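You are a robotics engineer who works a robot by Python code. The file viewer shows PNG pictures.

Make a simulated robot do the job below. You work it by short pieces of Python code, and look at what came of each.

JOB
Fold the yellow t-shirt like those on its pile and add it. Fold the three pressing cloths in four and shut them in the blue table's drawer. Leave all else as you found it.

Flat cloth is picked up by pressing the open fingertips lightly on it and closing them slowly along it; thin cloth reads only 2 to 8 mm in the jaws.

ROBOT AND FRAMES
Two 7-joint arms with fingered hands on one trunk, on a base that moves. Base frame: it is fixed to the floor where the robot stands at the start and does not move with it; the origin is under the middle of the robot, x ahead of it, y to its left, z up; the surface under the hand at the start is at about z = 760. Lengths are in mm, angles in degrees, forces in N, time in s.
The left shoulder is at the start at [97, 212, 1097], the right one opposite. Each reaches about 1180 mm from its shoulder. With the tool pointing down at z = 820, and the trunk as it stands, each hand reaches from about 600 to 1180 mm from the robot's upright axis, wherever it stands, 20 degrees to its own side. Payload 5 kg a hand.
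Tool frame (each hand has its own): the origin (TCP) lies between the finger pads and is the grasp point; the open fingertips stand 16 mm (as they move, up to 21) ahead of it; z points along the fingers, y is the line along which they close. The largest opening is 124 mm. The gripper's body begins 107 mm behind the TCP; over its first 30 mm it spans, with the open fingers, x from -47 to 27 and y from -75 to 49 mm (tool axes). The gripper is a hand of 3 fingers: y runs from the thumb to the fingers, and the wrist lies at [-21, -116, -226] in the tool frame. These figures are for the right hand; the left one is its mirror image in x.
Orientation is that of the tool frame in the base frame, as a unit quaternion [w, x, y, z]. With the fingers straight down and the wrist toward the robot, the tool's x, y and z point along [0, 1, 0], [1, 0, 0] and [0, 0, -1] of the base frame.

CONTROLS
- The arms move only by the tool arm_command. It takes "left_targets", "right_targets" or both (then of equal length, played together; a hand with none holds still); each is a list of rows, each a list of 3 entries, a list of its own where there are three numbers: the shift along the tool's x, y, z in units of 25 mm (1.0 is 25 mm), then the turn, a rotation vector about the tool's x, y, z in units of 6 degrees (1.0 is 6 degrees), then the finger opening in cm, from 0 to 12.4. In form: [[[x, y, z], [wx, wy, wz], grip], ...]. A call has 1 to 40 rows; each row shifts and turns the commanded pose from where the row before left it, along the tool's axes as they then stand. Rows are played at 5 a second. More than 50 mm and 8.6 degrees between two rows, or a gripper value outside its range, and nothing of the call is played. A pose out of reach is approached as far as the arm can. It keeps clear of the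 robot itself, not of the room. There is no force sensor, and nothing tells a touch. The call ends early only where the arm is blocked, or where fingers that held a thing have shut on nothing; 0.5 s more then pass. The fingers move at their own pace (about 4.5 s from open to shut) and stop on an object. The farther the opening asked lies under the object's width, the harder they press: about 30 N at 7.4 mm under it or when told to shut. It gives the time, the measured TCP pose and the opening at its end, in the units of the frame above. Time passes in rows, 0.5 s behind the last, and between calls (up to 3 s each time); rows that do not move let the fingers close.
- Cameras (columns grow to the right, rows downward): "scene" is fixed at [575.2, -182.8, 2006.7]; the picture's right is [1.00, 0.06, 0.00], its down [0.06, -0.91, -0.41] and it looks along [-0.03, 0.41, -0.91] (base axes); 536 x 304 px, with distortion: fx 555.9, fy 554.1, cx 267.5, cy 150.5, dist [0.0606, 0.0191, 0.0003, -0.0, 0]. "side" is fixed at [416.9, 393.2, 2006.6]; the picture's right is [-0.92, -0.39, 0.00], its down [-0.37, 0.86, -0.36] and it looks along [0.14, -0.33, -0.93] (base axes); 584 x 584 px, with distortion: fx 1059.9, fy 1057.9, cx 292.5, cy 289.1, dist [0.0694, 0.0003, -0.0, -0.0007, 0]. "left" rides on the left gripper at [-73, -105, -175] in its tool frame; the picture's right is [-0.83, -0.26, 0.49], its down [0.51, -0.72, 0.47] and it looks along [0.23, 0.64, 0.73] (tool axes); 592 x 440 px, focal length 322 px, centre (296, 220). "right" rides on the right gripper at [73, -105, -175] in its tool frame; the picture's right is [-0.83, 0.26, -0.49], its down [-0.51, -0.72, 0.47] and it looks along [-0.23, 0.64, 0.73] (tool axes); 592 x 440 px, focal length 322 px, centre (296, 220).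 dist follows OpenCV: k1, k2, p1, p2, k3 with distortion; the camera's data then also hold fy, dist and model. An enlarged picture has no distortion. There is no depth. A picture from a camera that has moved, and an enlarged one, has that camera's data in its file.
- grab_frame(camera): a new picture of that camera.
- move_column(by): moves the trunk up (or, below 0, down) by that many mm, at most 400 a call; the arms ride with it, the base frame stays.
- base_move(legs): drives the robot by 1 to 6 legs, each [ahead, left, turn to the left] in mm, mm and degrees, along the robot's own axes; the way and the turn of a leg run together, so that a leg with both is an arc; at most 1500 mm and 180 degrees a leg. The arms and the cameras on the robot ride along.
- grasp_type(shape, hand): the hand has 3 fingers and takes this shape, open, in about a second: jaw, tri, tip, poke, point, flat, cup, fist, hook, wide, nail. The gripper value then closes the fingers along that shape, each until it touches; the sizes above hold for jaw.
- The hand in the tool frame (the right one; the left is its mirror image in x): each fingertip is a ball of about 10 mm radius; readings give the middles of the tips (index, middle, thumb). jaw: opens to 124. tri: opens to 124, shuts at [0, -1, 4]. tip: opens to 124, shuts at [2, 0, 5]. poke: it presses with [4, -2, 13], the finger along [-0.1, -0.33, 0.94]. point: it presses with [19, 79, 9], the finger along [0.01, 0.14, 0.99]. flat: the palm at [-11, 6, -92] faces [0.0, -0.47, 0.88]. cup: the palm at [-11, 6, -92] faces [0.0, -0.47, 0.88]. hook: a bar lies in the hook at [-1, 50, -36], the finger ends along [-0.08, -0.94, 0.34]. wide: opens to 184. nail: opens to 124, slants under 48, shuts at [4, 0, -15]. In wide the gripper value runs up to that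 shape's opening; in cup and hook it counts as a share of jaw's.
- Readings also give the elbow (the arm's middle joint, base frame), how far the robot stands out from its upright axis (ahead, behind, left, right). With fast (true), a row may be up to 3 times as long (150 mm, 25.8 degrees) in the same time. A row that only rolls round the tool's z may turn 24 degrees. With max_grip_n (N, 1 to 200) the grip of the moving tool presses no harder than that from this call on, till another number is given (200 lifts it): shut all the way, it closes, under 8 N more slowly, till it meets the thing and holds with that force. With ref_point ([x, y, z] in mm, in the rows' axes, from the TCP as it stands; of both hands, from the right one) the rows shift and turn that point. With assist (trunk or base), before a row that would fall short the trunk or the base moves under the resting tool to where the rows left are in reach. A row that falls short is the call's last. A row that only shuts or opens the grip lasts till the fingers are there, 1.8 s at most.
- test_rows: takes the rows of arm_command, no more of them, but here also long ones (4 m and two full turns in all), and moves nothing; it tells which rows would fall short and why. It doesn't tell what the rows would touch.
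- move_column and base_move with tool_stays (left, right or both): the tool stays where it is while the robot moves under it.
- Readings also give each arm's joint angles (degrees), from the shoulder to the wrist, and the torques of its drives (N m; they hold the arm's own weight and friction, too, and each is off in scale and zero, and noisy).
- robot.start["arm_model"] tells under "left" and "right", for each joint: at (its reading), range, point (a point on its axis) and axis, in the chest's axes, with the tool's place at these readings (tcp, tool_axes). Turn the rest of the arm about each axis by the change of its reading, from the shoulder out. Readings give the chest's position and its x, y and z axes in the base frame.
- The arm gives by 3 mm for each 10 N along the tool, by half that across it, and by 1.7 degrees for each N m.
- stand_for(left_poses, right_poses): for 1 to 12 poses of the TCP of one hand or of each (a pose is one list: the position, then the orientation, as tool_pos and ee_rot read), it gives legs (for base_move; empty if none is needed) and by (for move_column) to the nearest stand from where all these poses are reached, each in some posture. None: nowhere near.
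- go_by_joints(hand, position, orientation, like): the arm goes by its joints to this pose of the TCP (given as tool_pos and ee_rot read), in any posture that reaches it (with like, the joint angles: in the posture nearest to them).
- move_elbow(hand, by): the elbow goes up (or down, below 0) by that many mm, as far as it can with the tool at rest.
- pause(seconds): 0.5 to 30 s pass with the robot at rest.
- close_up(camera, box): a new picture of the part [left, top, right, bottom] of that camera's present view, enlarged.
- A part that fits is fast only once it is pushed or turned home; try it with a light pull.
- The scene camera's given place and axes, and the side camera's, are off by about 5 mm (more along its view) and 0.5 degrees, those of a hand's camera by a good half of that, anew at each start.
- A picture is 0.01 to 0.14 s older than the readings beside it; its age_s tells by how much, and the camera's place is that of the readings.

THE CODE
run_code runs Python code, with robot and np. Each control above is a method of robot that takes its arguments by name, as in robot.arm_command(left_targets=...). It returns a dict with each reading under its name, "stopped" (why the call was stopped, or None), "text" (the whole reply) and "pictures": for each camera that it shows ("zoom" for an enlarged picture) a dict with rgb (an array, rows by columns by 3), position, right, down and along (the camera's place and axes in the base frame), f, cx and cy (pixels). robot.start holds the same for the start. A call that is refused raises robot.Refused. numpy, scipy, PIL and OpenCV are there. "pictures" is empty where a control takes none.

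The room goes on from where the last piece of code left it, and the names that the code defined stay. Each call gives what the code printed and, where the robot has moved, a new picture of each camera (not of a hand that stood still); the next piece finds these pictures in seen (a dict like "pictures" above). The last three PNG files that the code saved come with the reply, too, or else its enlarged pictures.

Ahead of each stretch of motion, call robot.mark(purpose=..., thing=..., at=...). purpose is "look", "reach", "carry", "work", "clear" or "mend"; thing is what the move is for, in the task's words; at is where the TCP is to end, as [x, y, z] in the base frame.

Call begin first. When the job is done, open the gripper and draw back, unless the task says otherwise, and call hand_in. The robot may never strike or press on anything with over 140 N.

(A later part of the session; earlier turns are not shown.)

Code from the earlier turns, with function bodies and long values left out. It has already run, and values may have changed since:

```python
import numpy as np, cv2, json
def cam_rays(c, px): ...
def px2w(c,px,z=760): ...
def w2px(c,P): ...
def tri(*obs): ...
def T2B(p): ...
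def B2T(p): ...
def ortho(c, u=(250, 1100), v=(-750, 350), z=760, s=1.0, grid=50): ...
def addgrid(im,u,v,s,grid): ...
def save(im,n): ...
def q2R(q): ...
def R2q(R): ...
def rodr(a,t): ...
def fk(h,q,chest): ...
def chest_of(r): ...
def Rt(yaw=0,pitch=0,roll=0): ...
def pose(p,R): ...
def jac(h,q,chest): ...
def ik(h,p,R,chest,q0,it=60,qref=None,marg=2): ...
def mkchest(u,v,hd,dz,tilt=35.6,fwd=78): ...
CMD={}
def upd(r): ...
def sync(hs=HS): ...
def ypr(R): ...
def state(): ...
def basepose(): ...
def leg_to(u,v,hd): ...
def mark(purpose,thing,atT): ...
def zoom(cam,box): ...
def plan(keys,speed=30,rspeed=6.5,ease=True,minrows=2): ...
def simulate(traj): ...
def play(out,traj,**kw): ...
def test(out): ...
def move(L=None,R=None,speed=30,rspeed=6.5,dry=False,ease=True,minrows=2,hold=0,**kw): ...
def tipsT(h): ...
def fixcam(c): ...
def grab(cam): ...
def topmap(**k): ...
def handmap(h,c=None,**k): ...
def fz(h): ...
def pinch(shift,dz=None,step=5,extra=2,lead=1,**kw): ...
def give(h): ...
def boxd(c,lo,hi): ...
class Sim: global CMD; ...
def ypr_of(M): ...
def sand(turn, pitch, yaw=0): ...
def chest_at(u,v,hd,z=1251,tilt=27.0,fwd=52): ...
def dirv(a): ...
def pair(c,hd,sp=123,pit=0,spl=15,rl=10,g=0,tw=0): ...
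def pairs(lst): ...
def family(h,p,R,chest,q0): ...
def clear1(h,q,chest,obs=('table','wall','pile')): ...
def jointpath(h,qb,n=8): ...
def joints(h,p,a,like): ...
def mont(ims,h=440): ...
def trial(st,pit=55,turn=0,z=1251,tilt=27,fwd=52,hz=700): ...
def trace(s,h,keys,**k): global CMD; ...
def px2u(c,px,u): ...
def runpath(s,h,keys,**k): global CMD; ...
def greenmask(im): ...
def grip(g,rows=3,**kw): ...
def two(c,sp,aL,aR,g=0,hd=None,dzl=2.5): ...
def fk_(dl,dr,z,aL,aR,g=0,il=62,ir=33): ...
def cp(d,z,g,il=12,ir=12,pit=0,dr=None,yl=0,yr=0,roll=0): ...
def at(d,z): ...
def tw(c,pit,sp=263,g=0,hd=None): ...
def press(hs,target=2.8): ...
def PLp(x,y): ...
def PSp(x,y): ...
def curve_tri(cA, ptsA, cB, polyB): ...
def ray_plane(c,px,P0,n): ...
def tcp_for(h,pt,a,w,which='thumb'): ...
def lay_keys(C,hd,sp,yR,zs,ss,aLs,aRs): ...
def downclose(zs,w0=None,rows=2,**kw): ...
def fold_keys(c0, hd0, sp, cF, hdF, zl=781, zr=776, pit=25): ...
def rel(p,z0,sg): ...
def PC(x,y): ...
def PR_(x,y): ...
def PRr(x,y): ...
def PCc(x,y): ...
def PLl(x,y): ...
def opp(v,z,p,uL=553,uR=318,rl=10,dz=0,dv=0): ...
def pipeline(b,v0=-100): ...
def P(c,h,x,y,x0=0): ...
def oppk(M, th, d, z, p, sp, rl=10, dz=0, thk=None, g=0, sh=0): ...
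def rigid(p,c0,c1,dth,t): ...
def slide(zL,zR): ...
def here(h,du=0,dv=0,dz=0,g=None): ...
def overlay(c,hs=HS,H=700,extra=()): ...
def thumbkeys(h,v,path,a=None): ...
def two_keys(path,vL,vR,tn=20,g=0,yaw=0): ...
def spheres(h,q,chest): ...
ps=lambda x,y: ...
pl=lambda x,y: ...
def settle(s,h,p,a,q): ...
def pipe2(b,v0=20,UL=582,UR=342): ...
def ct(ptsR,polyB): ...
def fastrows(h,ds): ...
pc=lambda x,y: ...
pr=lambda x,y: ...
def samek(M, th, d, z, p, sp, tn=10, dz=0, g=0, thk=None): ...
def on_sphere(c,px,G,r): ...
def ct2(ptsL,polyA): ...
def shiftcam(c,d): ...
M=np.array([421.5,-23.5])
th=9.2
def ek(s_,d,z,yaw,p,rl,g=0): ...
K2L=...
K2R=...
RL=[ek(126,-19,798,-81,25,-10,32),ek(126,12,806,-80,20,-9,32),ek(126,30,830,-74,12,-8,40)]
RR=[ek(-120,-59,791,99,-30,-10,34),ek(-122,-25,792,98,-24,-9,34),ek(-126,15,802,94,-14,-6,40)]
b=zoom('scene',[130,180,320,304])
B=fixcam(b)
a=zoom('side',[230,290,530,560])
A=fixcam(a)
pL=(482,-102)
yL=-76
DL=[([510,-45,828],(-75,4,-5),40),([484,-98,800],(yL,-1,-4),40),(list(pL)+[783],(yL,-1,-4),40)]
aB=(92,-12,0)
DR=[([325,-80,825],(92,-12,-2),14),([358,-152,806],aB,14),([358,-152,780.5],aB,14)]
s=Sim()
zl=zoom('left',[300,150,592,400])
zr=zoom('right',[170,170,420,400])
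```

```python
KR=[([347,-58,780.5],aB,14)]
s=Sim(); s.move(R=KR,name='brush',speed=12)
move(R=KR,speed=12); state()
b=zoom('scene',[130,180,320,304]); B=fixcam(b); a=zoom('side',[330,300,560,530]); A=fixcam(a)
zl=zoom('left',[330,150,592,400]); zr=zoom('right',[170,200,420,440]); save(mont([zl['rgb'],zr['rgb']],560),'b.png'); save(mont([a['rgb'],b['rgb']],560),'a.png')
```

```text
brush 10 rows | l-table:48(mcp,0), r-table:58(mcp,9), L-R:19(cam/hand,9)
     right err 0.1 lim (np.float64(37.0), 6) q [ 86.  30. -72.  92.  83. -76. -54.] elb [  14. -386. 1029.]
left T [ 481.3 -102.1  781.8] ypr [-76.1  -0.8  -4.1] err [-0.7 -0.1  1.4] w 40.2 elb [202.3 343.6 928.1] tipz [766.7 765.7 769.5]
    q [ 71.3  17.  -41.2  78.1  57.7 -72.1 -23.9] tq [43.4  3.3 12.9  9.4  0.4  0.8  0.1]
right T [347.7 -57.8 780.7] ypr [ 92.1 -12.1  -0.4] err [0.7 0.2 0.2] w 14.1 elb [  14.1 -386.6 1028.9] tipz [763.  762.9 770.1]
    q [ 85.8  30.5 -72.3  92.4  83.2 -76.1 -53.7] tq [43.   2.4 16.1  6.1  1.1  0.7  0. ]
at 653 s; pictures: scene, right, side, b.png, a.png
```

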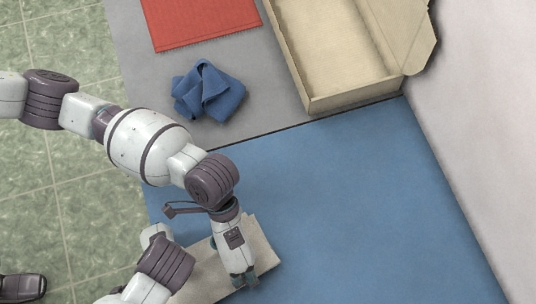

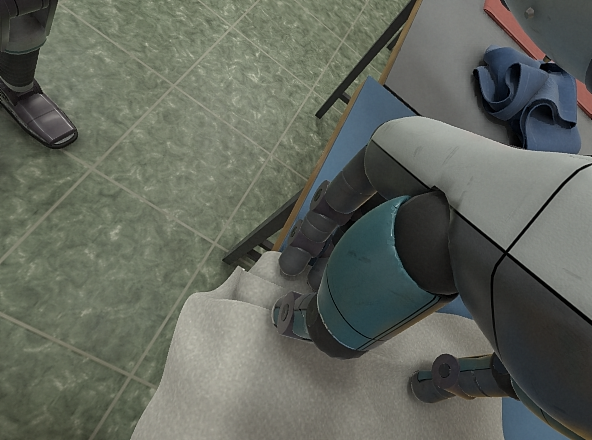

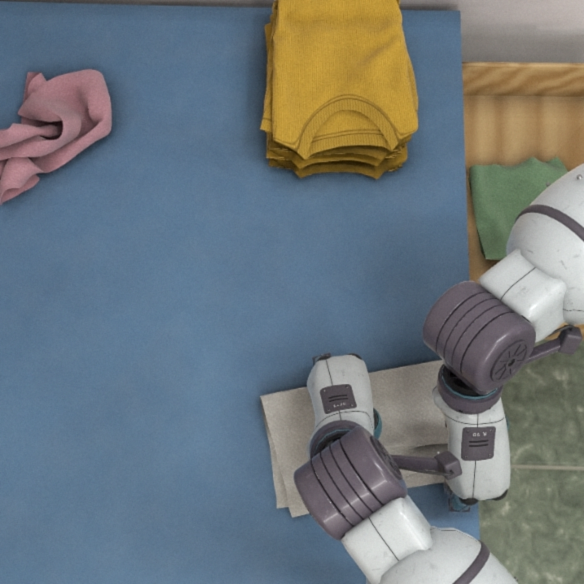

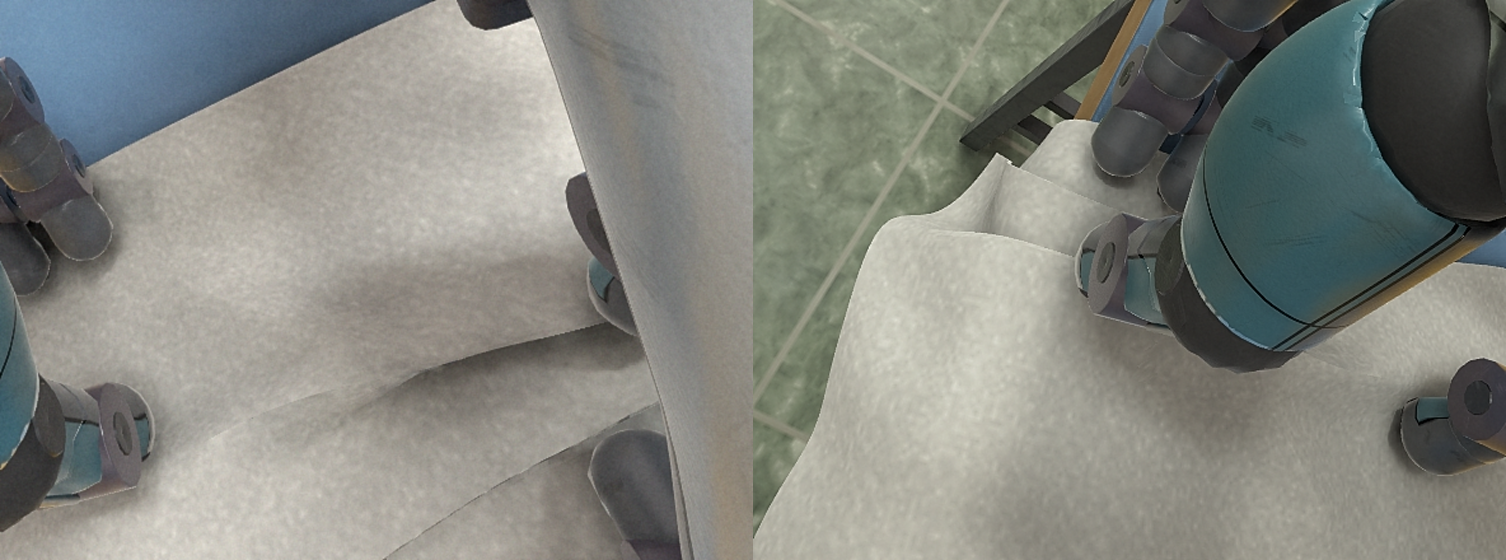

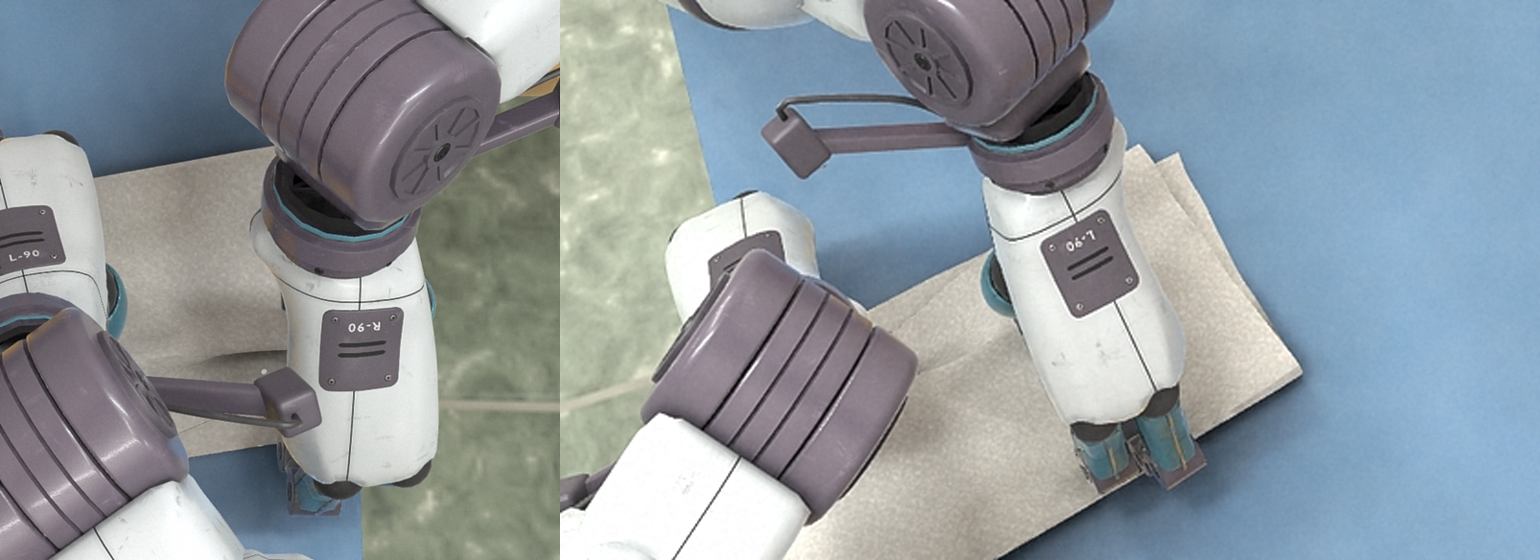

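```python
KR=[([338,-66,812],(90,-10,0),36),([275,-105,830],(48,16,0),36),([250,-68,790],(8,42,0),36)]
s=Sim(); s.move(R=KR,name='round')
mark('mend','white pressing cloth',[305,-62,770])
move(R=KR,speed=[16,30,26],rspeed=7); state()
a=zoom('side',[370,330,560,520]); A=fixcam(a); zr=zoom('right',[170,170,400,400]); zl=zoom('left',[400,130,592,330]); b=zoom('scene',[120,235,220,304]); B=fixcam(b)
save(mont([a['rgb'],zr['rgb']],640),'a.png'); save(mont([zl['rgb'],b['rgb']],560),'b.png')
```

```text
round 18 rows | l-table:50(mcp,0), L-R:19(cam/hand,0)
     right err 0.3 lim (np.float64(16.0), 4) q [ 15.  28. -25. 127.  -7. -27.  27.] elb [-398. -260.  815.]
left T [ 481.3 -102.1  781.5] ypr [-76.1  -0.8  -4.1] err [-0.7 -0.1  1.1] w 40.8 elb [202.3 343.6 929. ] tipz [766.4 765.1 769.2]
    q [ 71.2  17.  -41.2  78.   57.7 -72.  -23.9] tq [43.7  3.2 12.5  9.3  0.4  0.7  0.2]
right T [250.5 -67.6 789.7] ypr [ 8.1 42.2 -0.1] err [ 0.5  0.4 -0.3] w 35.7 elb [-399.1 -253.4  812.1] tipz [793.8 794.2 758. ]
    q [ 14.5  27.  -24.4 127.3  -6.  -26.3  24.7] tq [11.   6.3  4.  14.9 -0.1  2.   0.3]
at 658 s; pictures: scene, right, side, a.png, b.png
```

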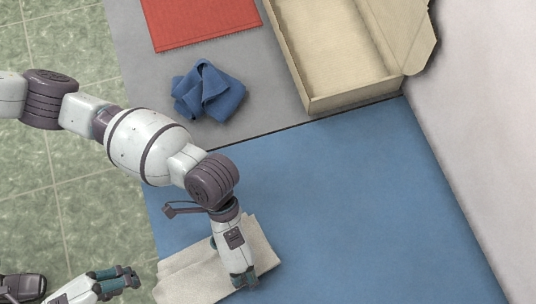

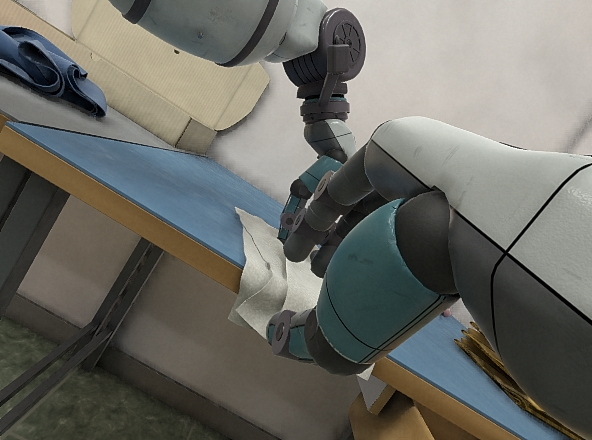

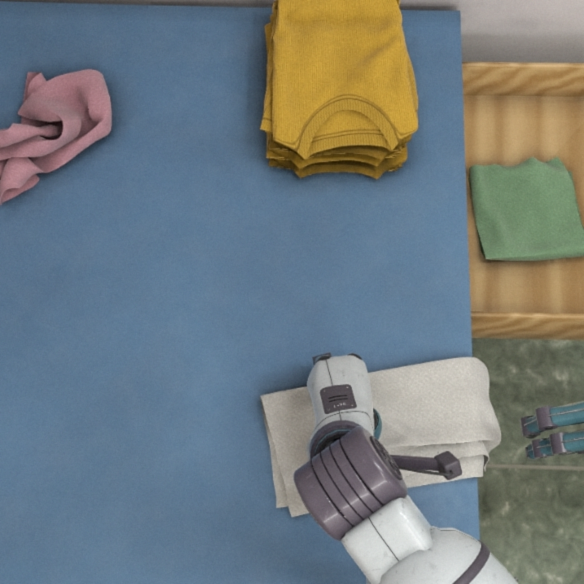

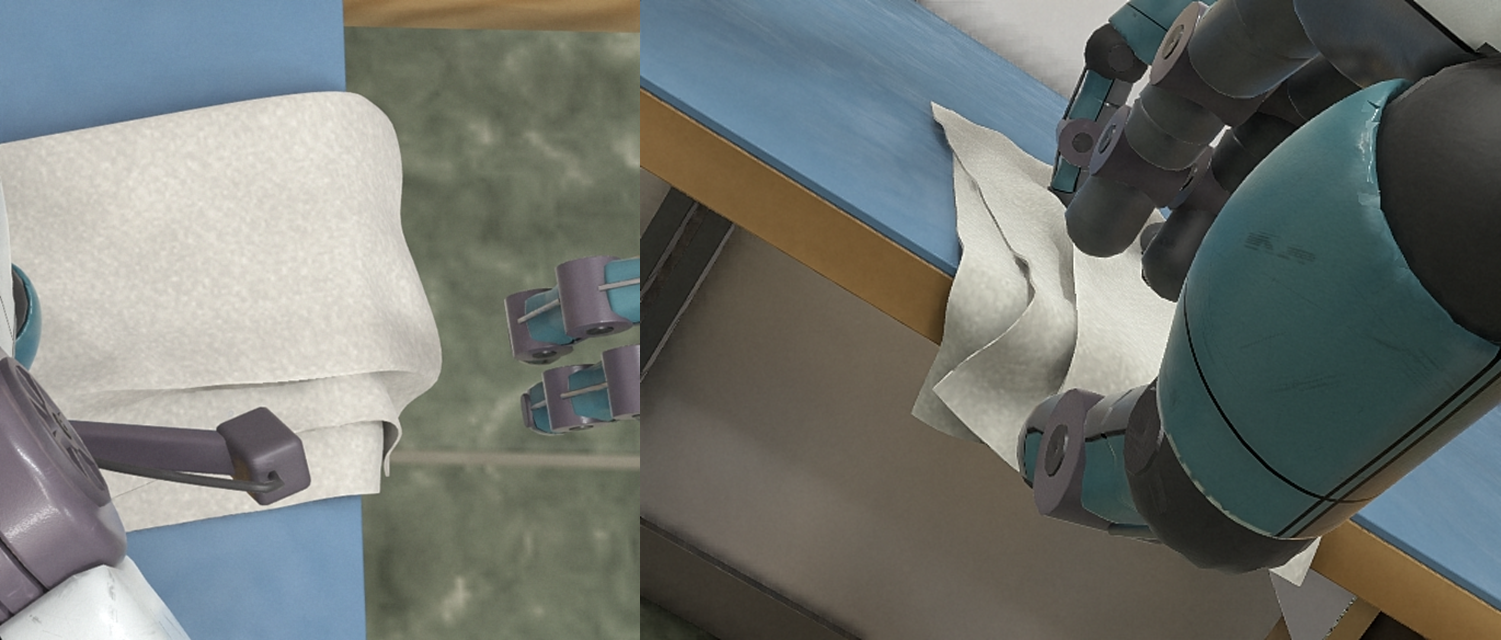

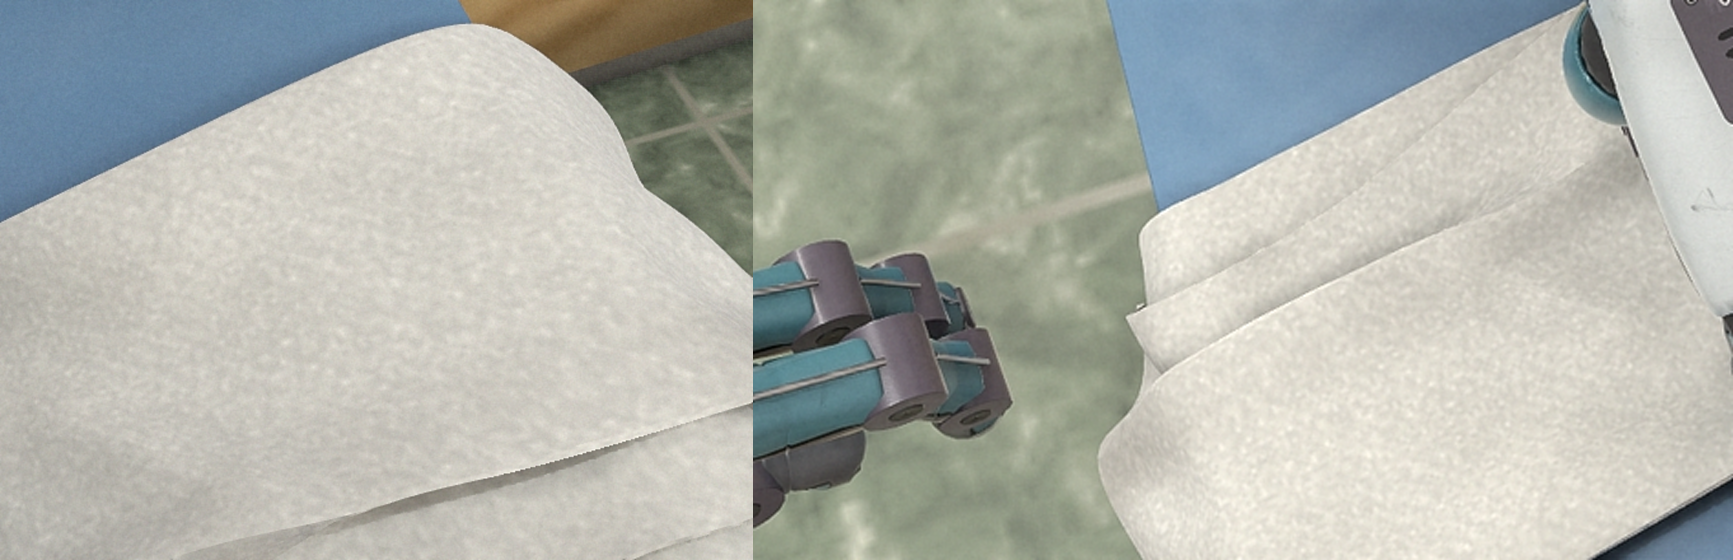

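```python
c0=np.array([589,-123.]); c1=np.array([596,-131.]); dth=-12.6
zc=CMD['left'][0][2]
SL=[(list(rigid(pL,c0,c1,dth,t))+[zc],(yL+dth*t,-1,-4),40) for t in (0.5,1)]; print(SL)
mark('work','white pressing cloth',SL[-1][0])
move(L=SL,speed=6,rspeed=2); state()
b=zoom('scene',[130,180,320,304]); B=fixcam(b); a=zoom('side',[230,290,530,560]); A=fixcam(a)
save(np.hstack([ortho(B,(270,650),(-200,80),763,2.5,20),ortho(A,(270,650),(-200,80),763,2.5,20)]),'a.png')
zr=zoom('right',[170,170,400,400]); zl=zoom('left',[330,130,592,400]); save(mont([zl['rgb'],zr['rgb']],560),'b.png')
```

```text
[([np.float64(488.45059829920774), np.float64(-94.38524864869939), np.float64(780.4000000000001)], (-82.3, -1, -4), 40), ([np.float64(496.1579145418814), np.float64(-87.16442116985625), np.float64(780.4000000000001)], (-88.6, -1, -4), 40)]
left T [494.7 -86.8 782. ] ypr [-88.6  -0.8  -3.8] err [-1.5  0.4  1.6] w 40.2 elb [217.8 336.4 947. ] tipz [766.9 765.  769.7]
    q [ 74.3  16.7 -41.3  71.5  66.2 -75.7 -40.2] tq [45.3  3.9 13.2  9.1  0.6  0.5  0.3]
right T [250.5 -67.6 789.7] ypr [ 8.1 42.2 -0.1] err [ 0.5  0.4 -0.3] w 35.7 elb [-399.1 -253.4  812.1] tipz [793.8 794.2 758. ]
    q [ 14.5  26.9 -24.4 127.3  -6.  -26.3  24.7] tq [10.3  7.3  4.4 14.8  0.   2.2  0.3]
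at 660 s; pictures: scene, left, side, a.png, b.png
```

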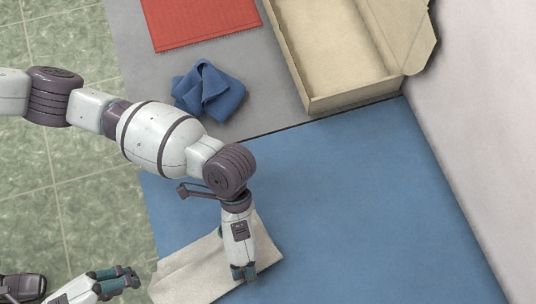

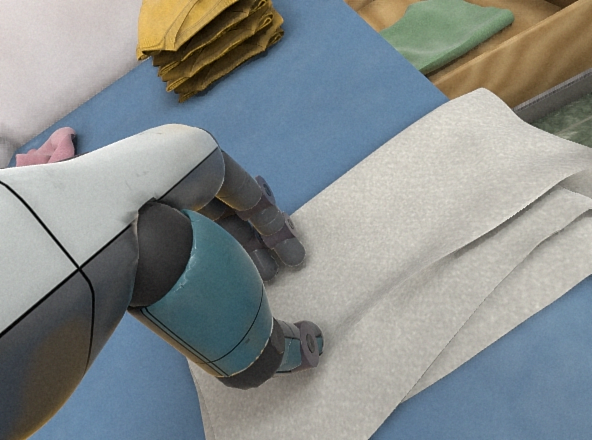

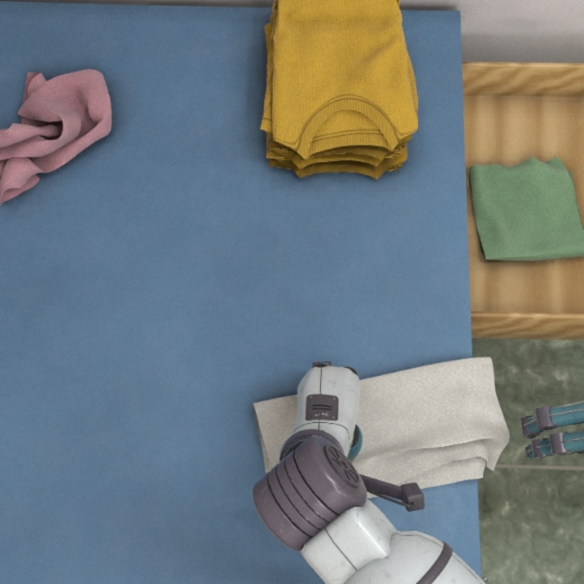

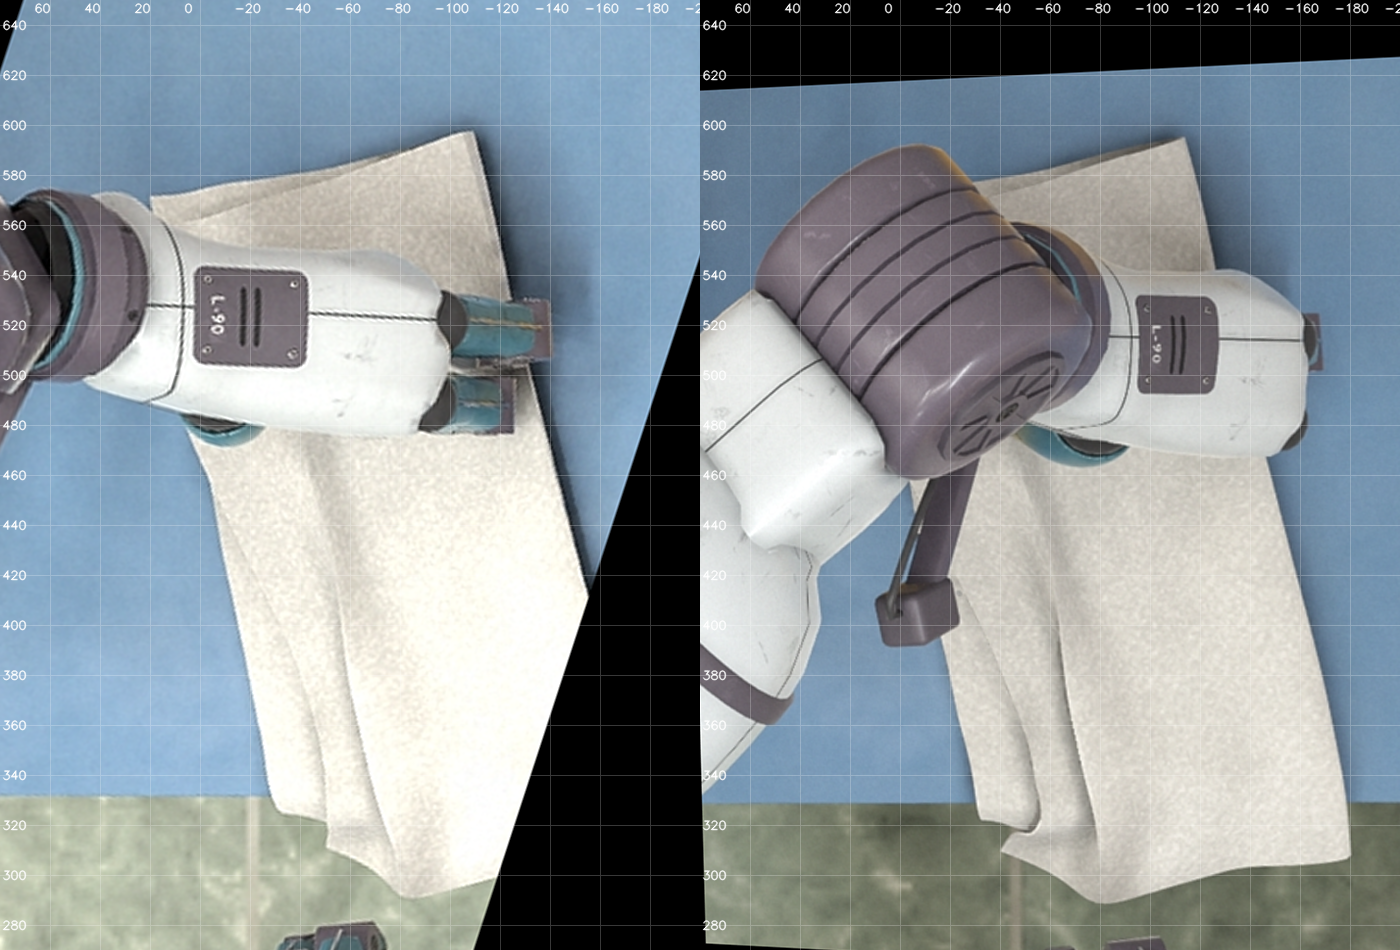

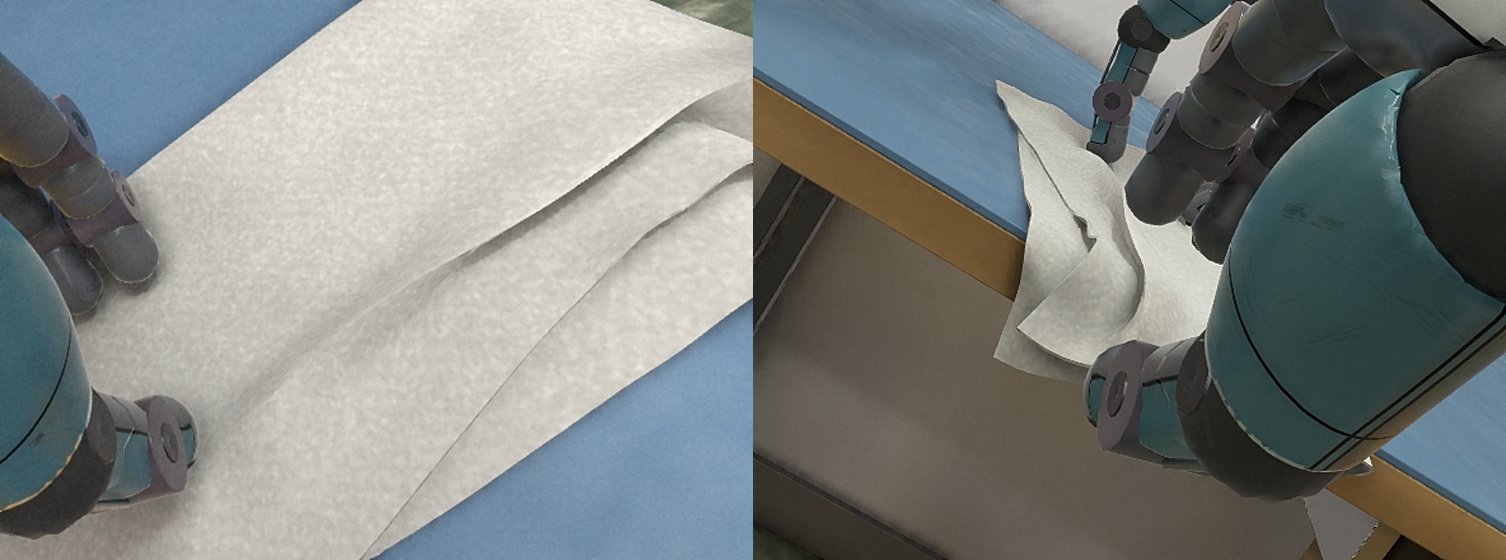

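```python
aP=(-77,2.5,0); 
tp=tcp_for('left',[368,-62,800],aP,40)
KL=[([485,-88,803],(-85,0,-3),40),([420,-90,806],(-80,2,-1),40),([tp[0],tp[1],797],aP,40)]
s=Sim(); s.move(L=KL,name='over'); s.move(L=[([tp[0],tp[1],781],aP,40)],name='down')
mark('mend','white pressing cloth',[tp[0],tp[1],781])
move(L=KL,speed=[14,26,18]); state(); print(tipsT('left'))
save(handmap('left',half=80,s=4,z=767),'a.png')
```

```text
over 7 rows | 
     left err 0.2 lim (np.float64(39.0), 6) q [ 62.  22. -42. 100.  50. -72. -14.] elb [155. 403. 889.]
down 3 rows | l-table:46(mcp,2)
     left err 0.0 lim (np.float64(43.0), 6) q [ 61.  22. -43.  99.  50. -71. -15.] elb [150. 404. 884.]
left T [373.5 -91.3 796.8] ypr [-77.3   2.6   0.2] err [-1.2 -0.2 -0.2] w 40.2 elb [154.7 404.6 888.9] tipz [782.8 782.8 782.6]
    q [ 62.   22.6 -42.5 100.5  50.5 -71.6 -13.7] tq [38.1  3.8 14.5 10.2  0.4  1.2  0.1]
right T [250.7 -67.7 789.6] ypr [ 8.1 42.2 -0.1] err [ 0.7  0.3 -0.4] w 35.7 elb [-399.9 -253.1  812.9] tipz [793.7 794.1 757.9]
    q [ 14.5  26.9 -24.4 127.2  -6.  -26.2  24.7] tq [10.5  6.1  4.6 15.6 -0.1  2.1  0.2]
[[ 371.1 -121.3  792.8]
 [ 394.3 -116.4  792.8]
 [ 366.4  -61.5  792.6]]
at 662 s; pictures: scene, left, side, a.png
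```

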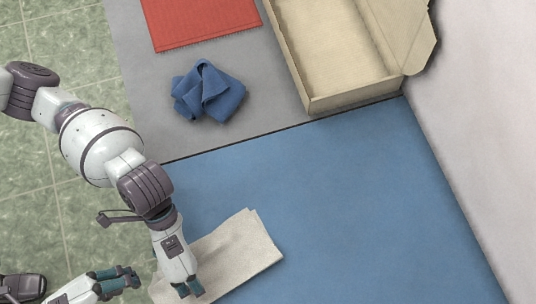

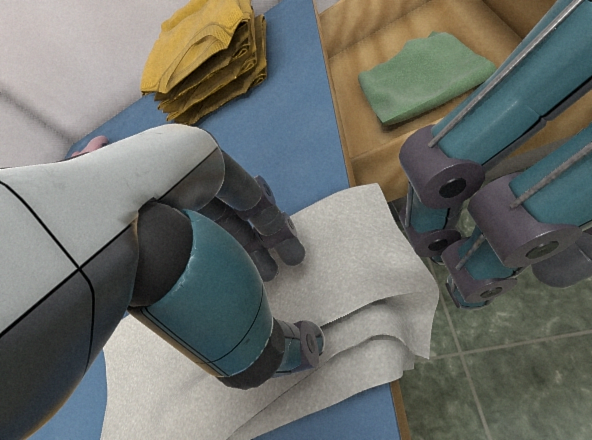

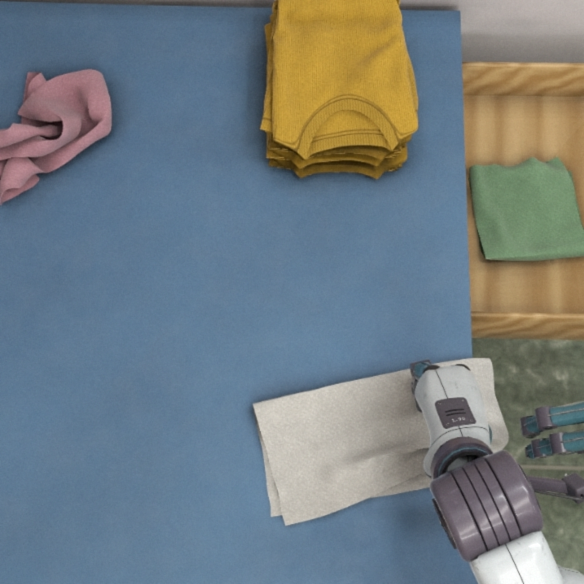

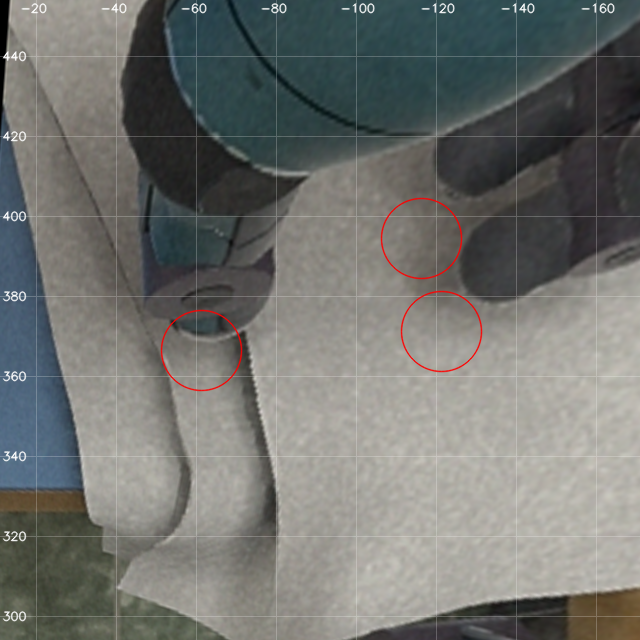

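```python
move(L=[([tp[0],tp[1],779],aP,40)],speed=8,hold=1); press(['left'],target=1.6)
n_=np.array([-np.sin(np.radians(13)),np.cos(np.radians(13))]); p1=np.array(tp[:2])+n_*12.5; zc=CMD['left'][0][2]
move(L=[(list(p1)+[zc],aP,65)],speed=2.8,ease=False,hold=1); state(); print(tipsT('left'))
save(handmap('left',half=80,s=4,z=767),'a.png')
zr=zoom('right',[170,170,400,400]); zl=zoom('left',[260,170,500,440]); save(mont([zl['rgb'],zr['rgb']],560),'b.png')
```

```text
give {'left': 1.8}
left T [371.2 -78.7 780.5] ypr [-77.1   2.4   0.2] err [-0.7  0.1  1.5] w 51.6 elb [147.4 416.  885. ] tipz [767.5 768.7 766.3]
    q [ 60.5  23.8 -42.4 100.6  50.6 -70.5 -14.7] tq [34.3  4.7 13.5  9.   0.4  1.4  0.2]
right T [250.5 -67.6 789.7] ypr [ 8.1 42.2 -0.1] err [ 0.5  0.4 -0.3] w 35.7 elb [-399.9 -253.1  812.9] tipz [793.8 794.2 758. ]
    q [ 14.5  26.9 -24.4 127.2  -6.  -26.2  24.7] tq [10.5  6.4  4.7 16.3 -0.1  2.1  0.2]
[[ 369.8 -110.9  777.5]
 [ 394.3 -110.9  778.7]
 [ 364.8  -47.2  776.3]]
at 666 s; pictures: scene, left, side, a.png, b.png
```

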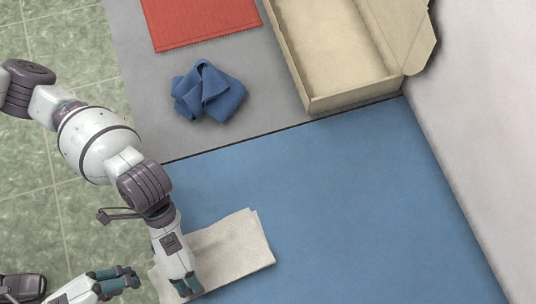

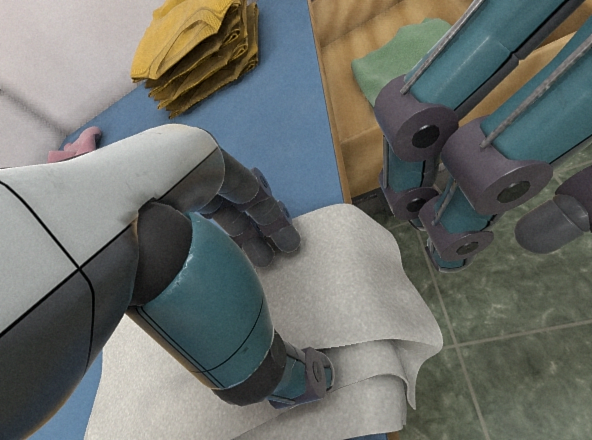

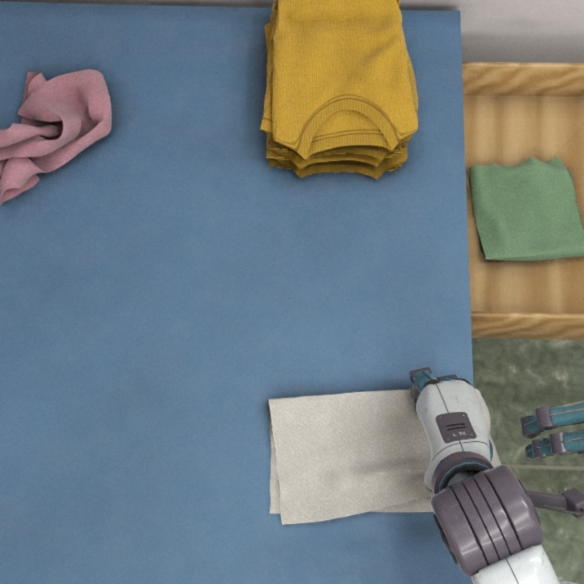

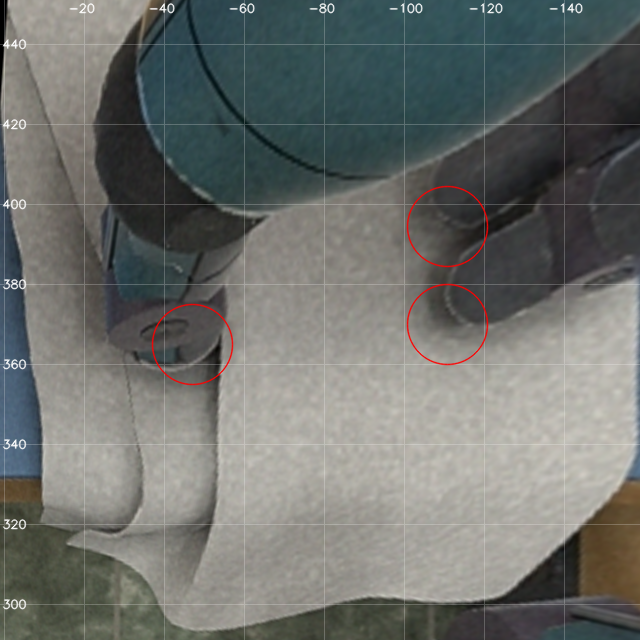

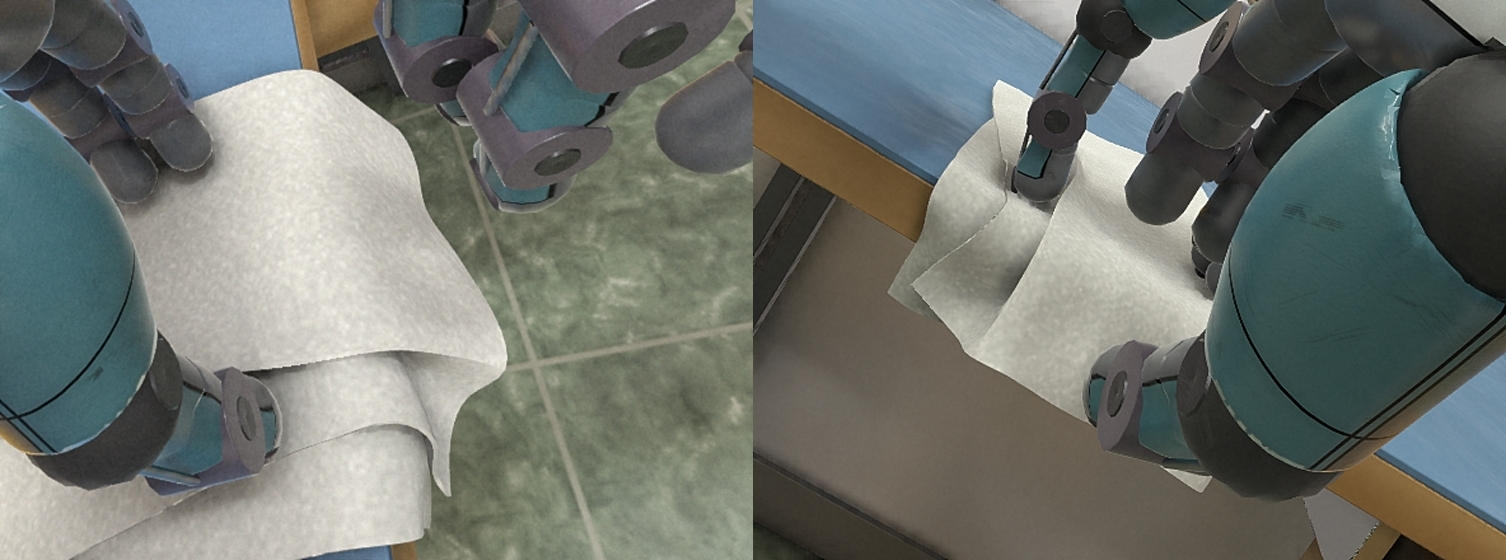

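```python
aR=sand(-10,45)
pin=tcp_for('right',[344,-125,771],aR,56,'index')
KR=[([285,-120,785],sand(-8,44),56),([pin[0],pin[1],pin[2]+10],aR,56),(pin,aR,56)]
s=Sim(); s.move(R=KR,name='pin',speed=[20,14,5])
move(R=KR,speed=[20,14,5],hold=1); print(tipsT('right')); press(['right'],target=1.8); state(); print(tipsT('right'),tipsT('left'))
zr=zoom('right',[170,170,400,400]); zl=zoom('left',[260,170,500,440]); save(mont([zl['rgb'],zr['rgb']],560),'b.png')
```

```text
pin 10 rows | l-table:45(mcp,0), r-table:57(hand,9), r-dfront:37(wrist,9), r-dleft:47(wrist,9)
     right err 0.2 lim (np.float64(18.0), 4) q [ 21.  29. -22. 113.   1. -13.  30.] elb [-356. -280.  815.]
[[ 343.9 -124.   769.9]
 [ 347.8 -148.1  766.9]
 [ 289.4 -132.6  717.4]]
  give {'right': -0.1}
  give {'right': 0.7}
  give {'right': 1.0}
left T [371.  -78.6 781.7] ypr [-77.3   2.5   0.2] err [-0.8  0.3  2.7] w 65.4 elb [147.4 416.  885. ] tipz [768.4 769.2 765.3]
    q [ 60.6  23.8 -42.4 100.7  50.6 -70.6 -14.7] tq [34.4  5.5 12.9  8.8 -0.1  0.6  0.1]
right T [ 315.6 -133.8  743.2] ypr [ 6.9 45.6  7. ] err [0.6 0.4 1. ] w 56.4 elb [-355.9 -274.7  813. ] tipz [757.1 755.  704.4]
    q [ 20.7  28.  -22.2 112.4   1.5 -12.8  28.8] tq [12.8  9.3  6.3 13.2  0.1  1.5  0.1]
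[[ 343.9 -124.2  767.1]
 [ 348.2 -147.2  765. ]
 [ 289.7 -133.   714.4]] [[ 371.5 -121.8  778.4]
 [ 395.1 -116.9  779.2]
 [ 361.4  -36.9  775.3]]
at 670 s; pictures: scene, right, left, side, b.png
```

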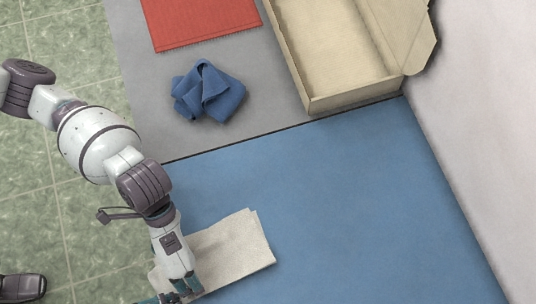

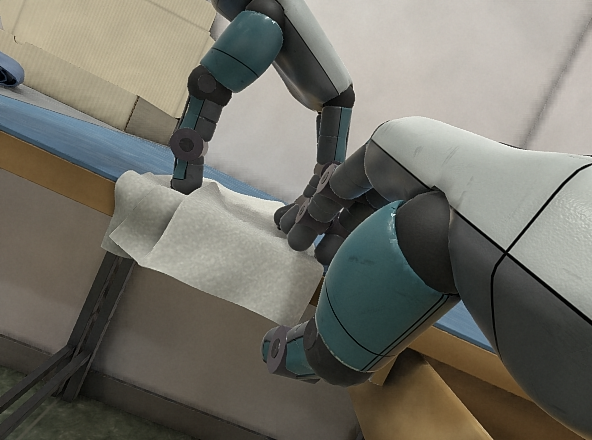

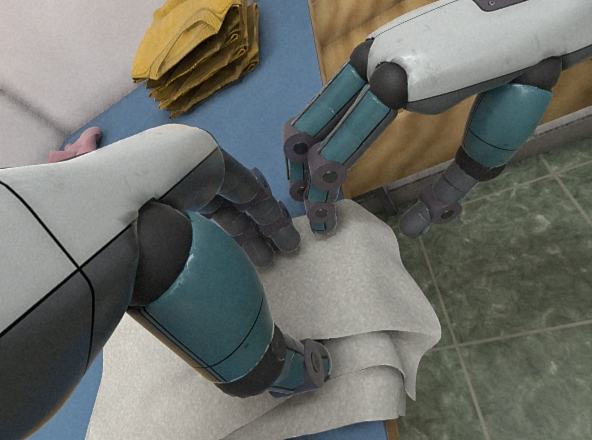

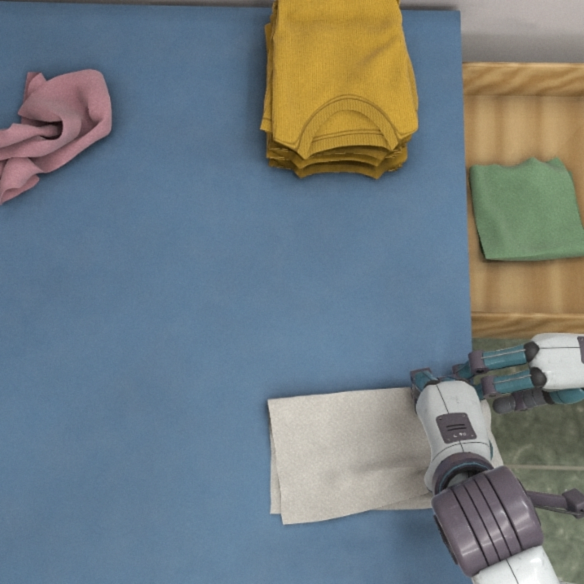

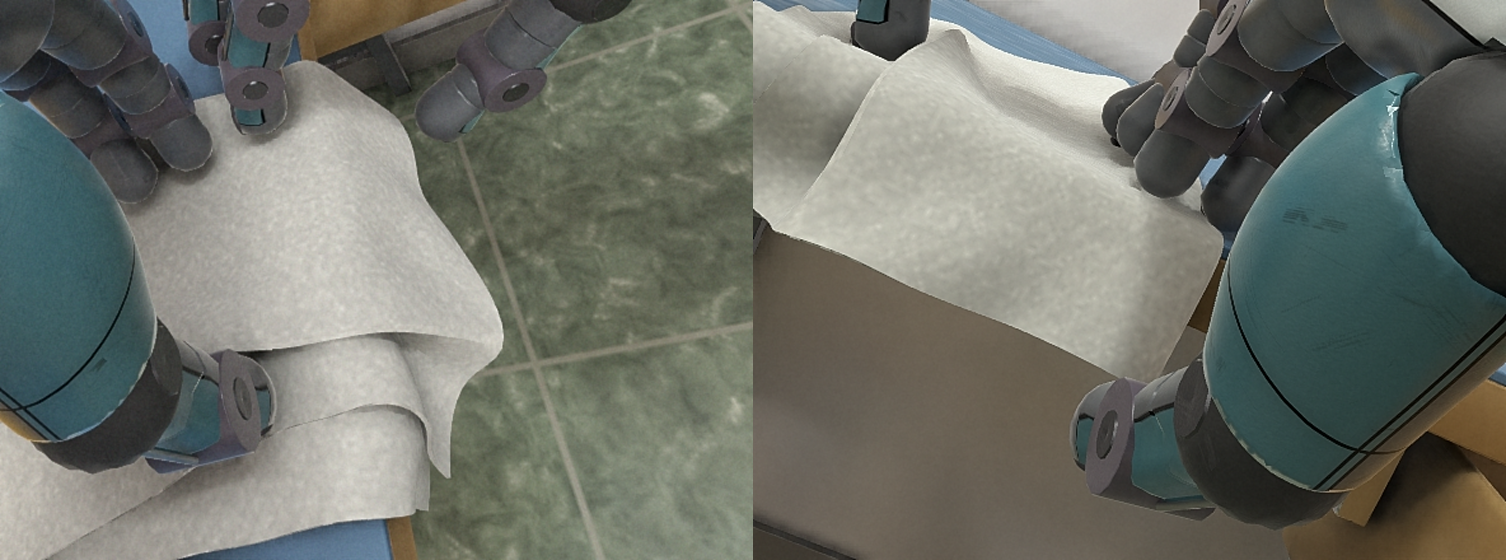

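```python
mark('work','white pressing cloth',here('left',18)[0])
move(L=[here('left',19)],R=[here('right',19)],speed=7); state()
zr=zoom('right',[60,130,340,380]); zl=zoom('left',[300,250,480,440]); a=zoom('side',[230,320,530,560]); A=fixcam(a)
save(mont([zl['rgb'],zr['rgb']],560),'b.png'); save(ortho(A,(270,650),(-200,80),763,2.5,20),'a.png')
```

```text
left T [389.  -77.8 781.3] ypr [-77.3   2.4   0.1] err [-1.9  1.   2.3] w 65.4 elb [153.9 411.3 889.9] tipz [768.  768.7 766.1]
    q [ 61.7  23.4 -42.   98.1  51.9 -70.2 -16.3] tq [36.   4.7 13.5  8.4 -0.1  1.1  0. ]
right T [ 334.2 -133.4  744.3] ypr [ 6.8 45.7  6.8] err [0.2 0.7 2.1] w 55.8 elb [-337.4 -274.7  809.8] tipz [758.2 756.5 705.5]
    q [ 23.1  27.3 -23.1 110.5   1.8 -13.1  28.6] tq [15.3  8.6  5.9 12.6  0.3  1.1  0.3]
at 671 s; pictures: scene, right, left, side, b.png, a.png
```

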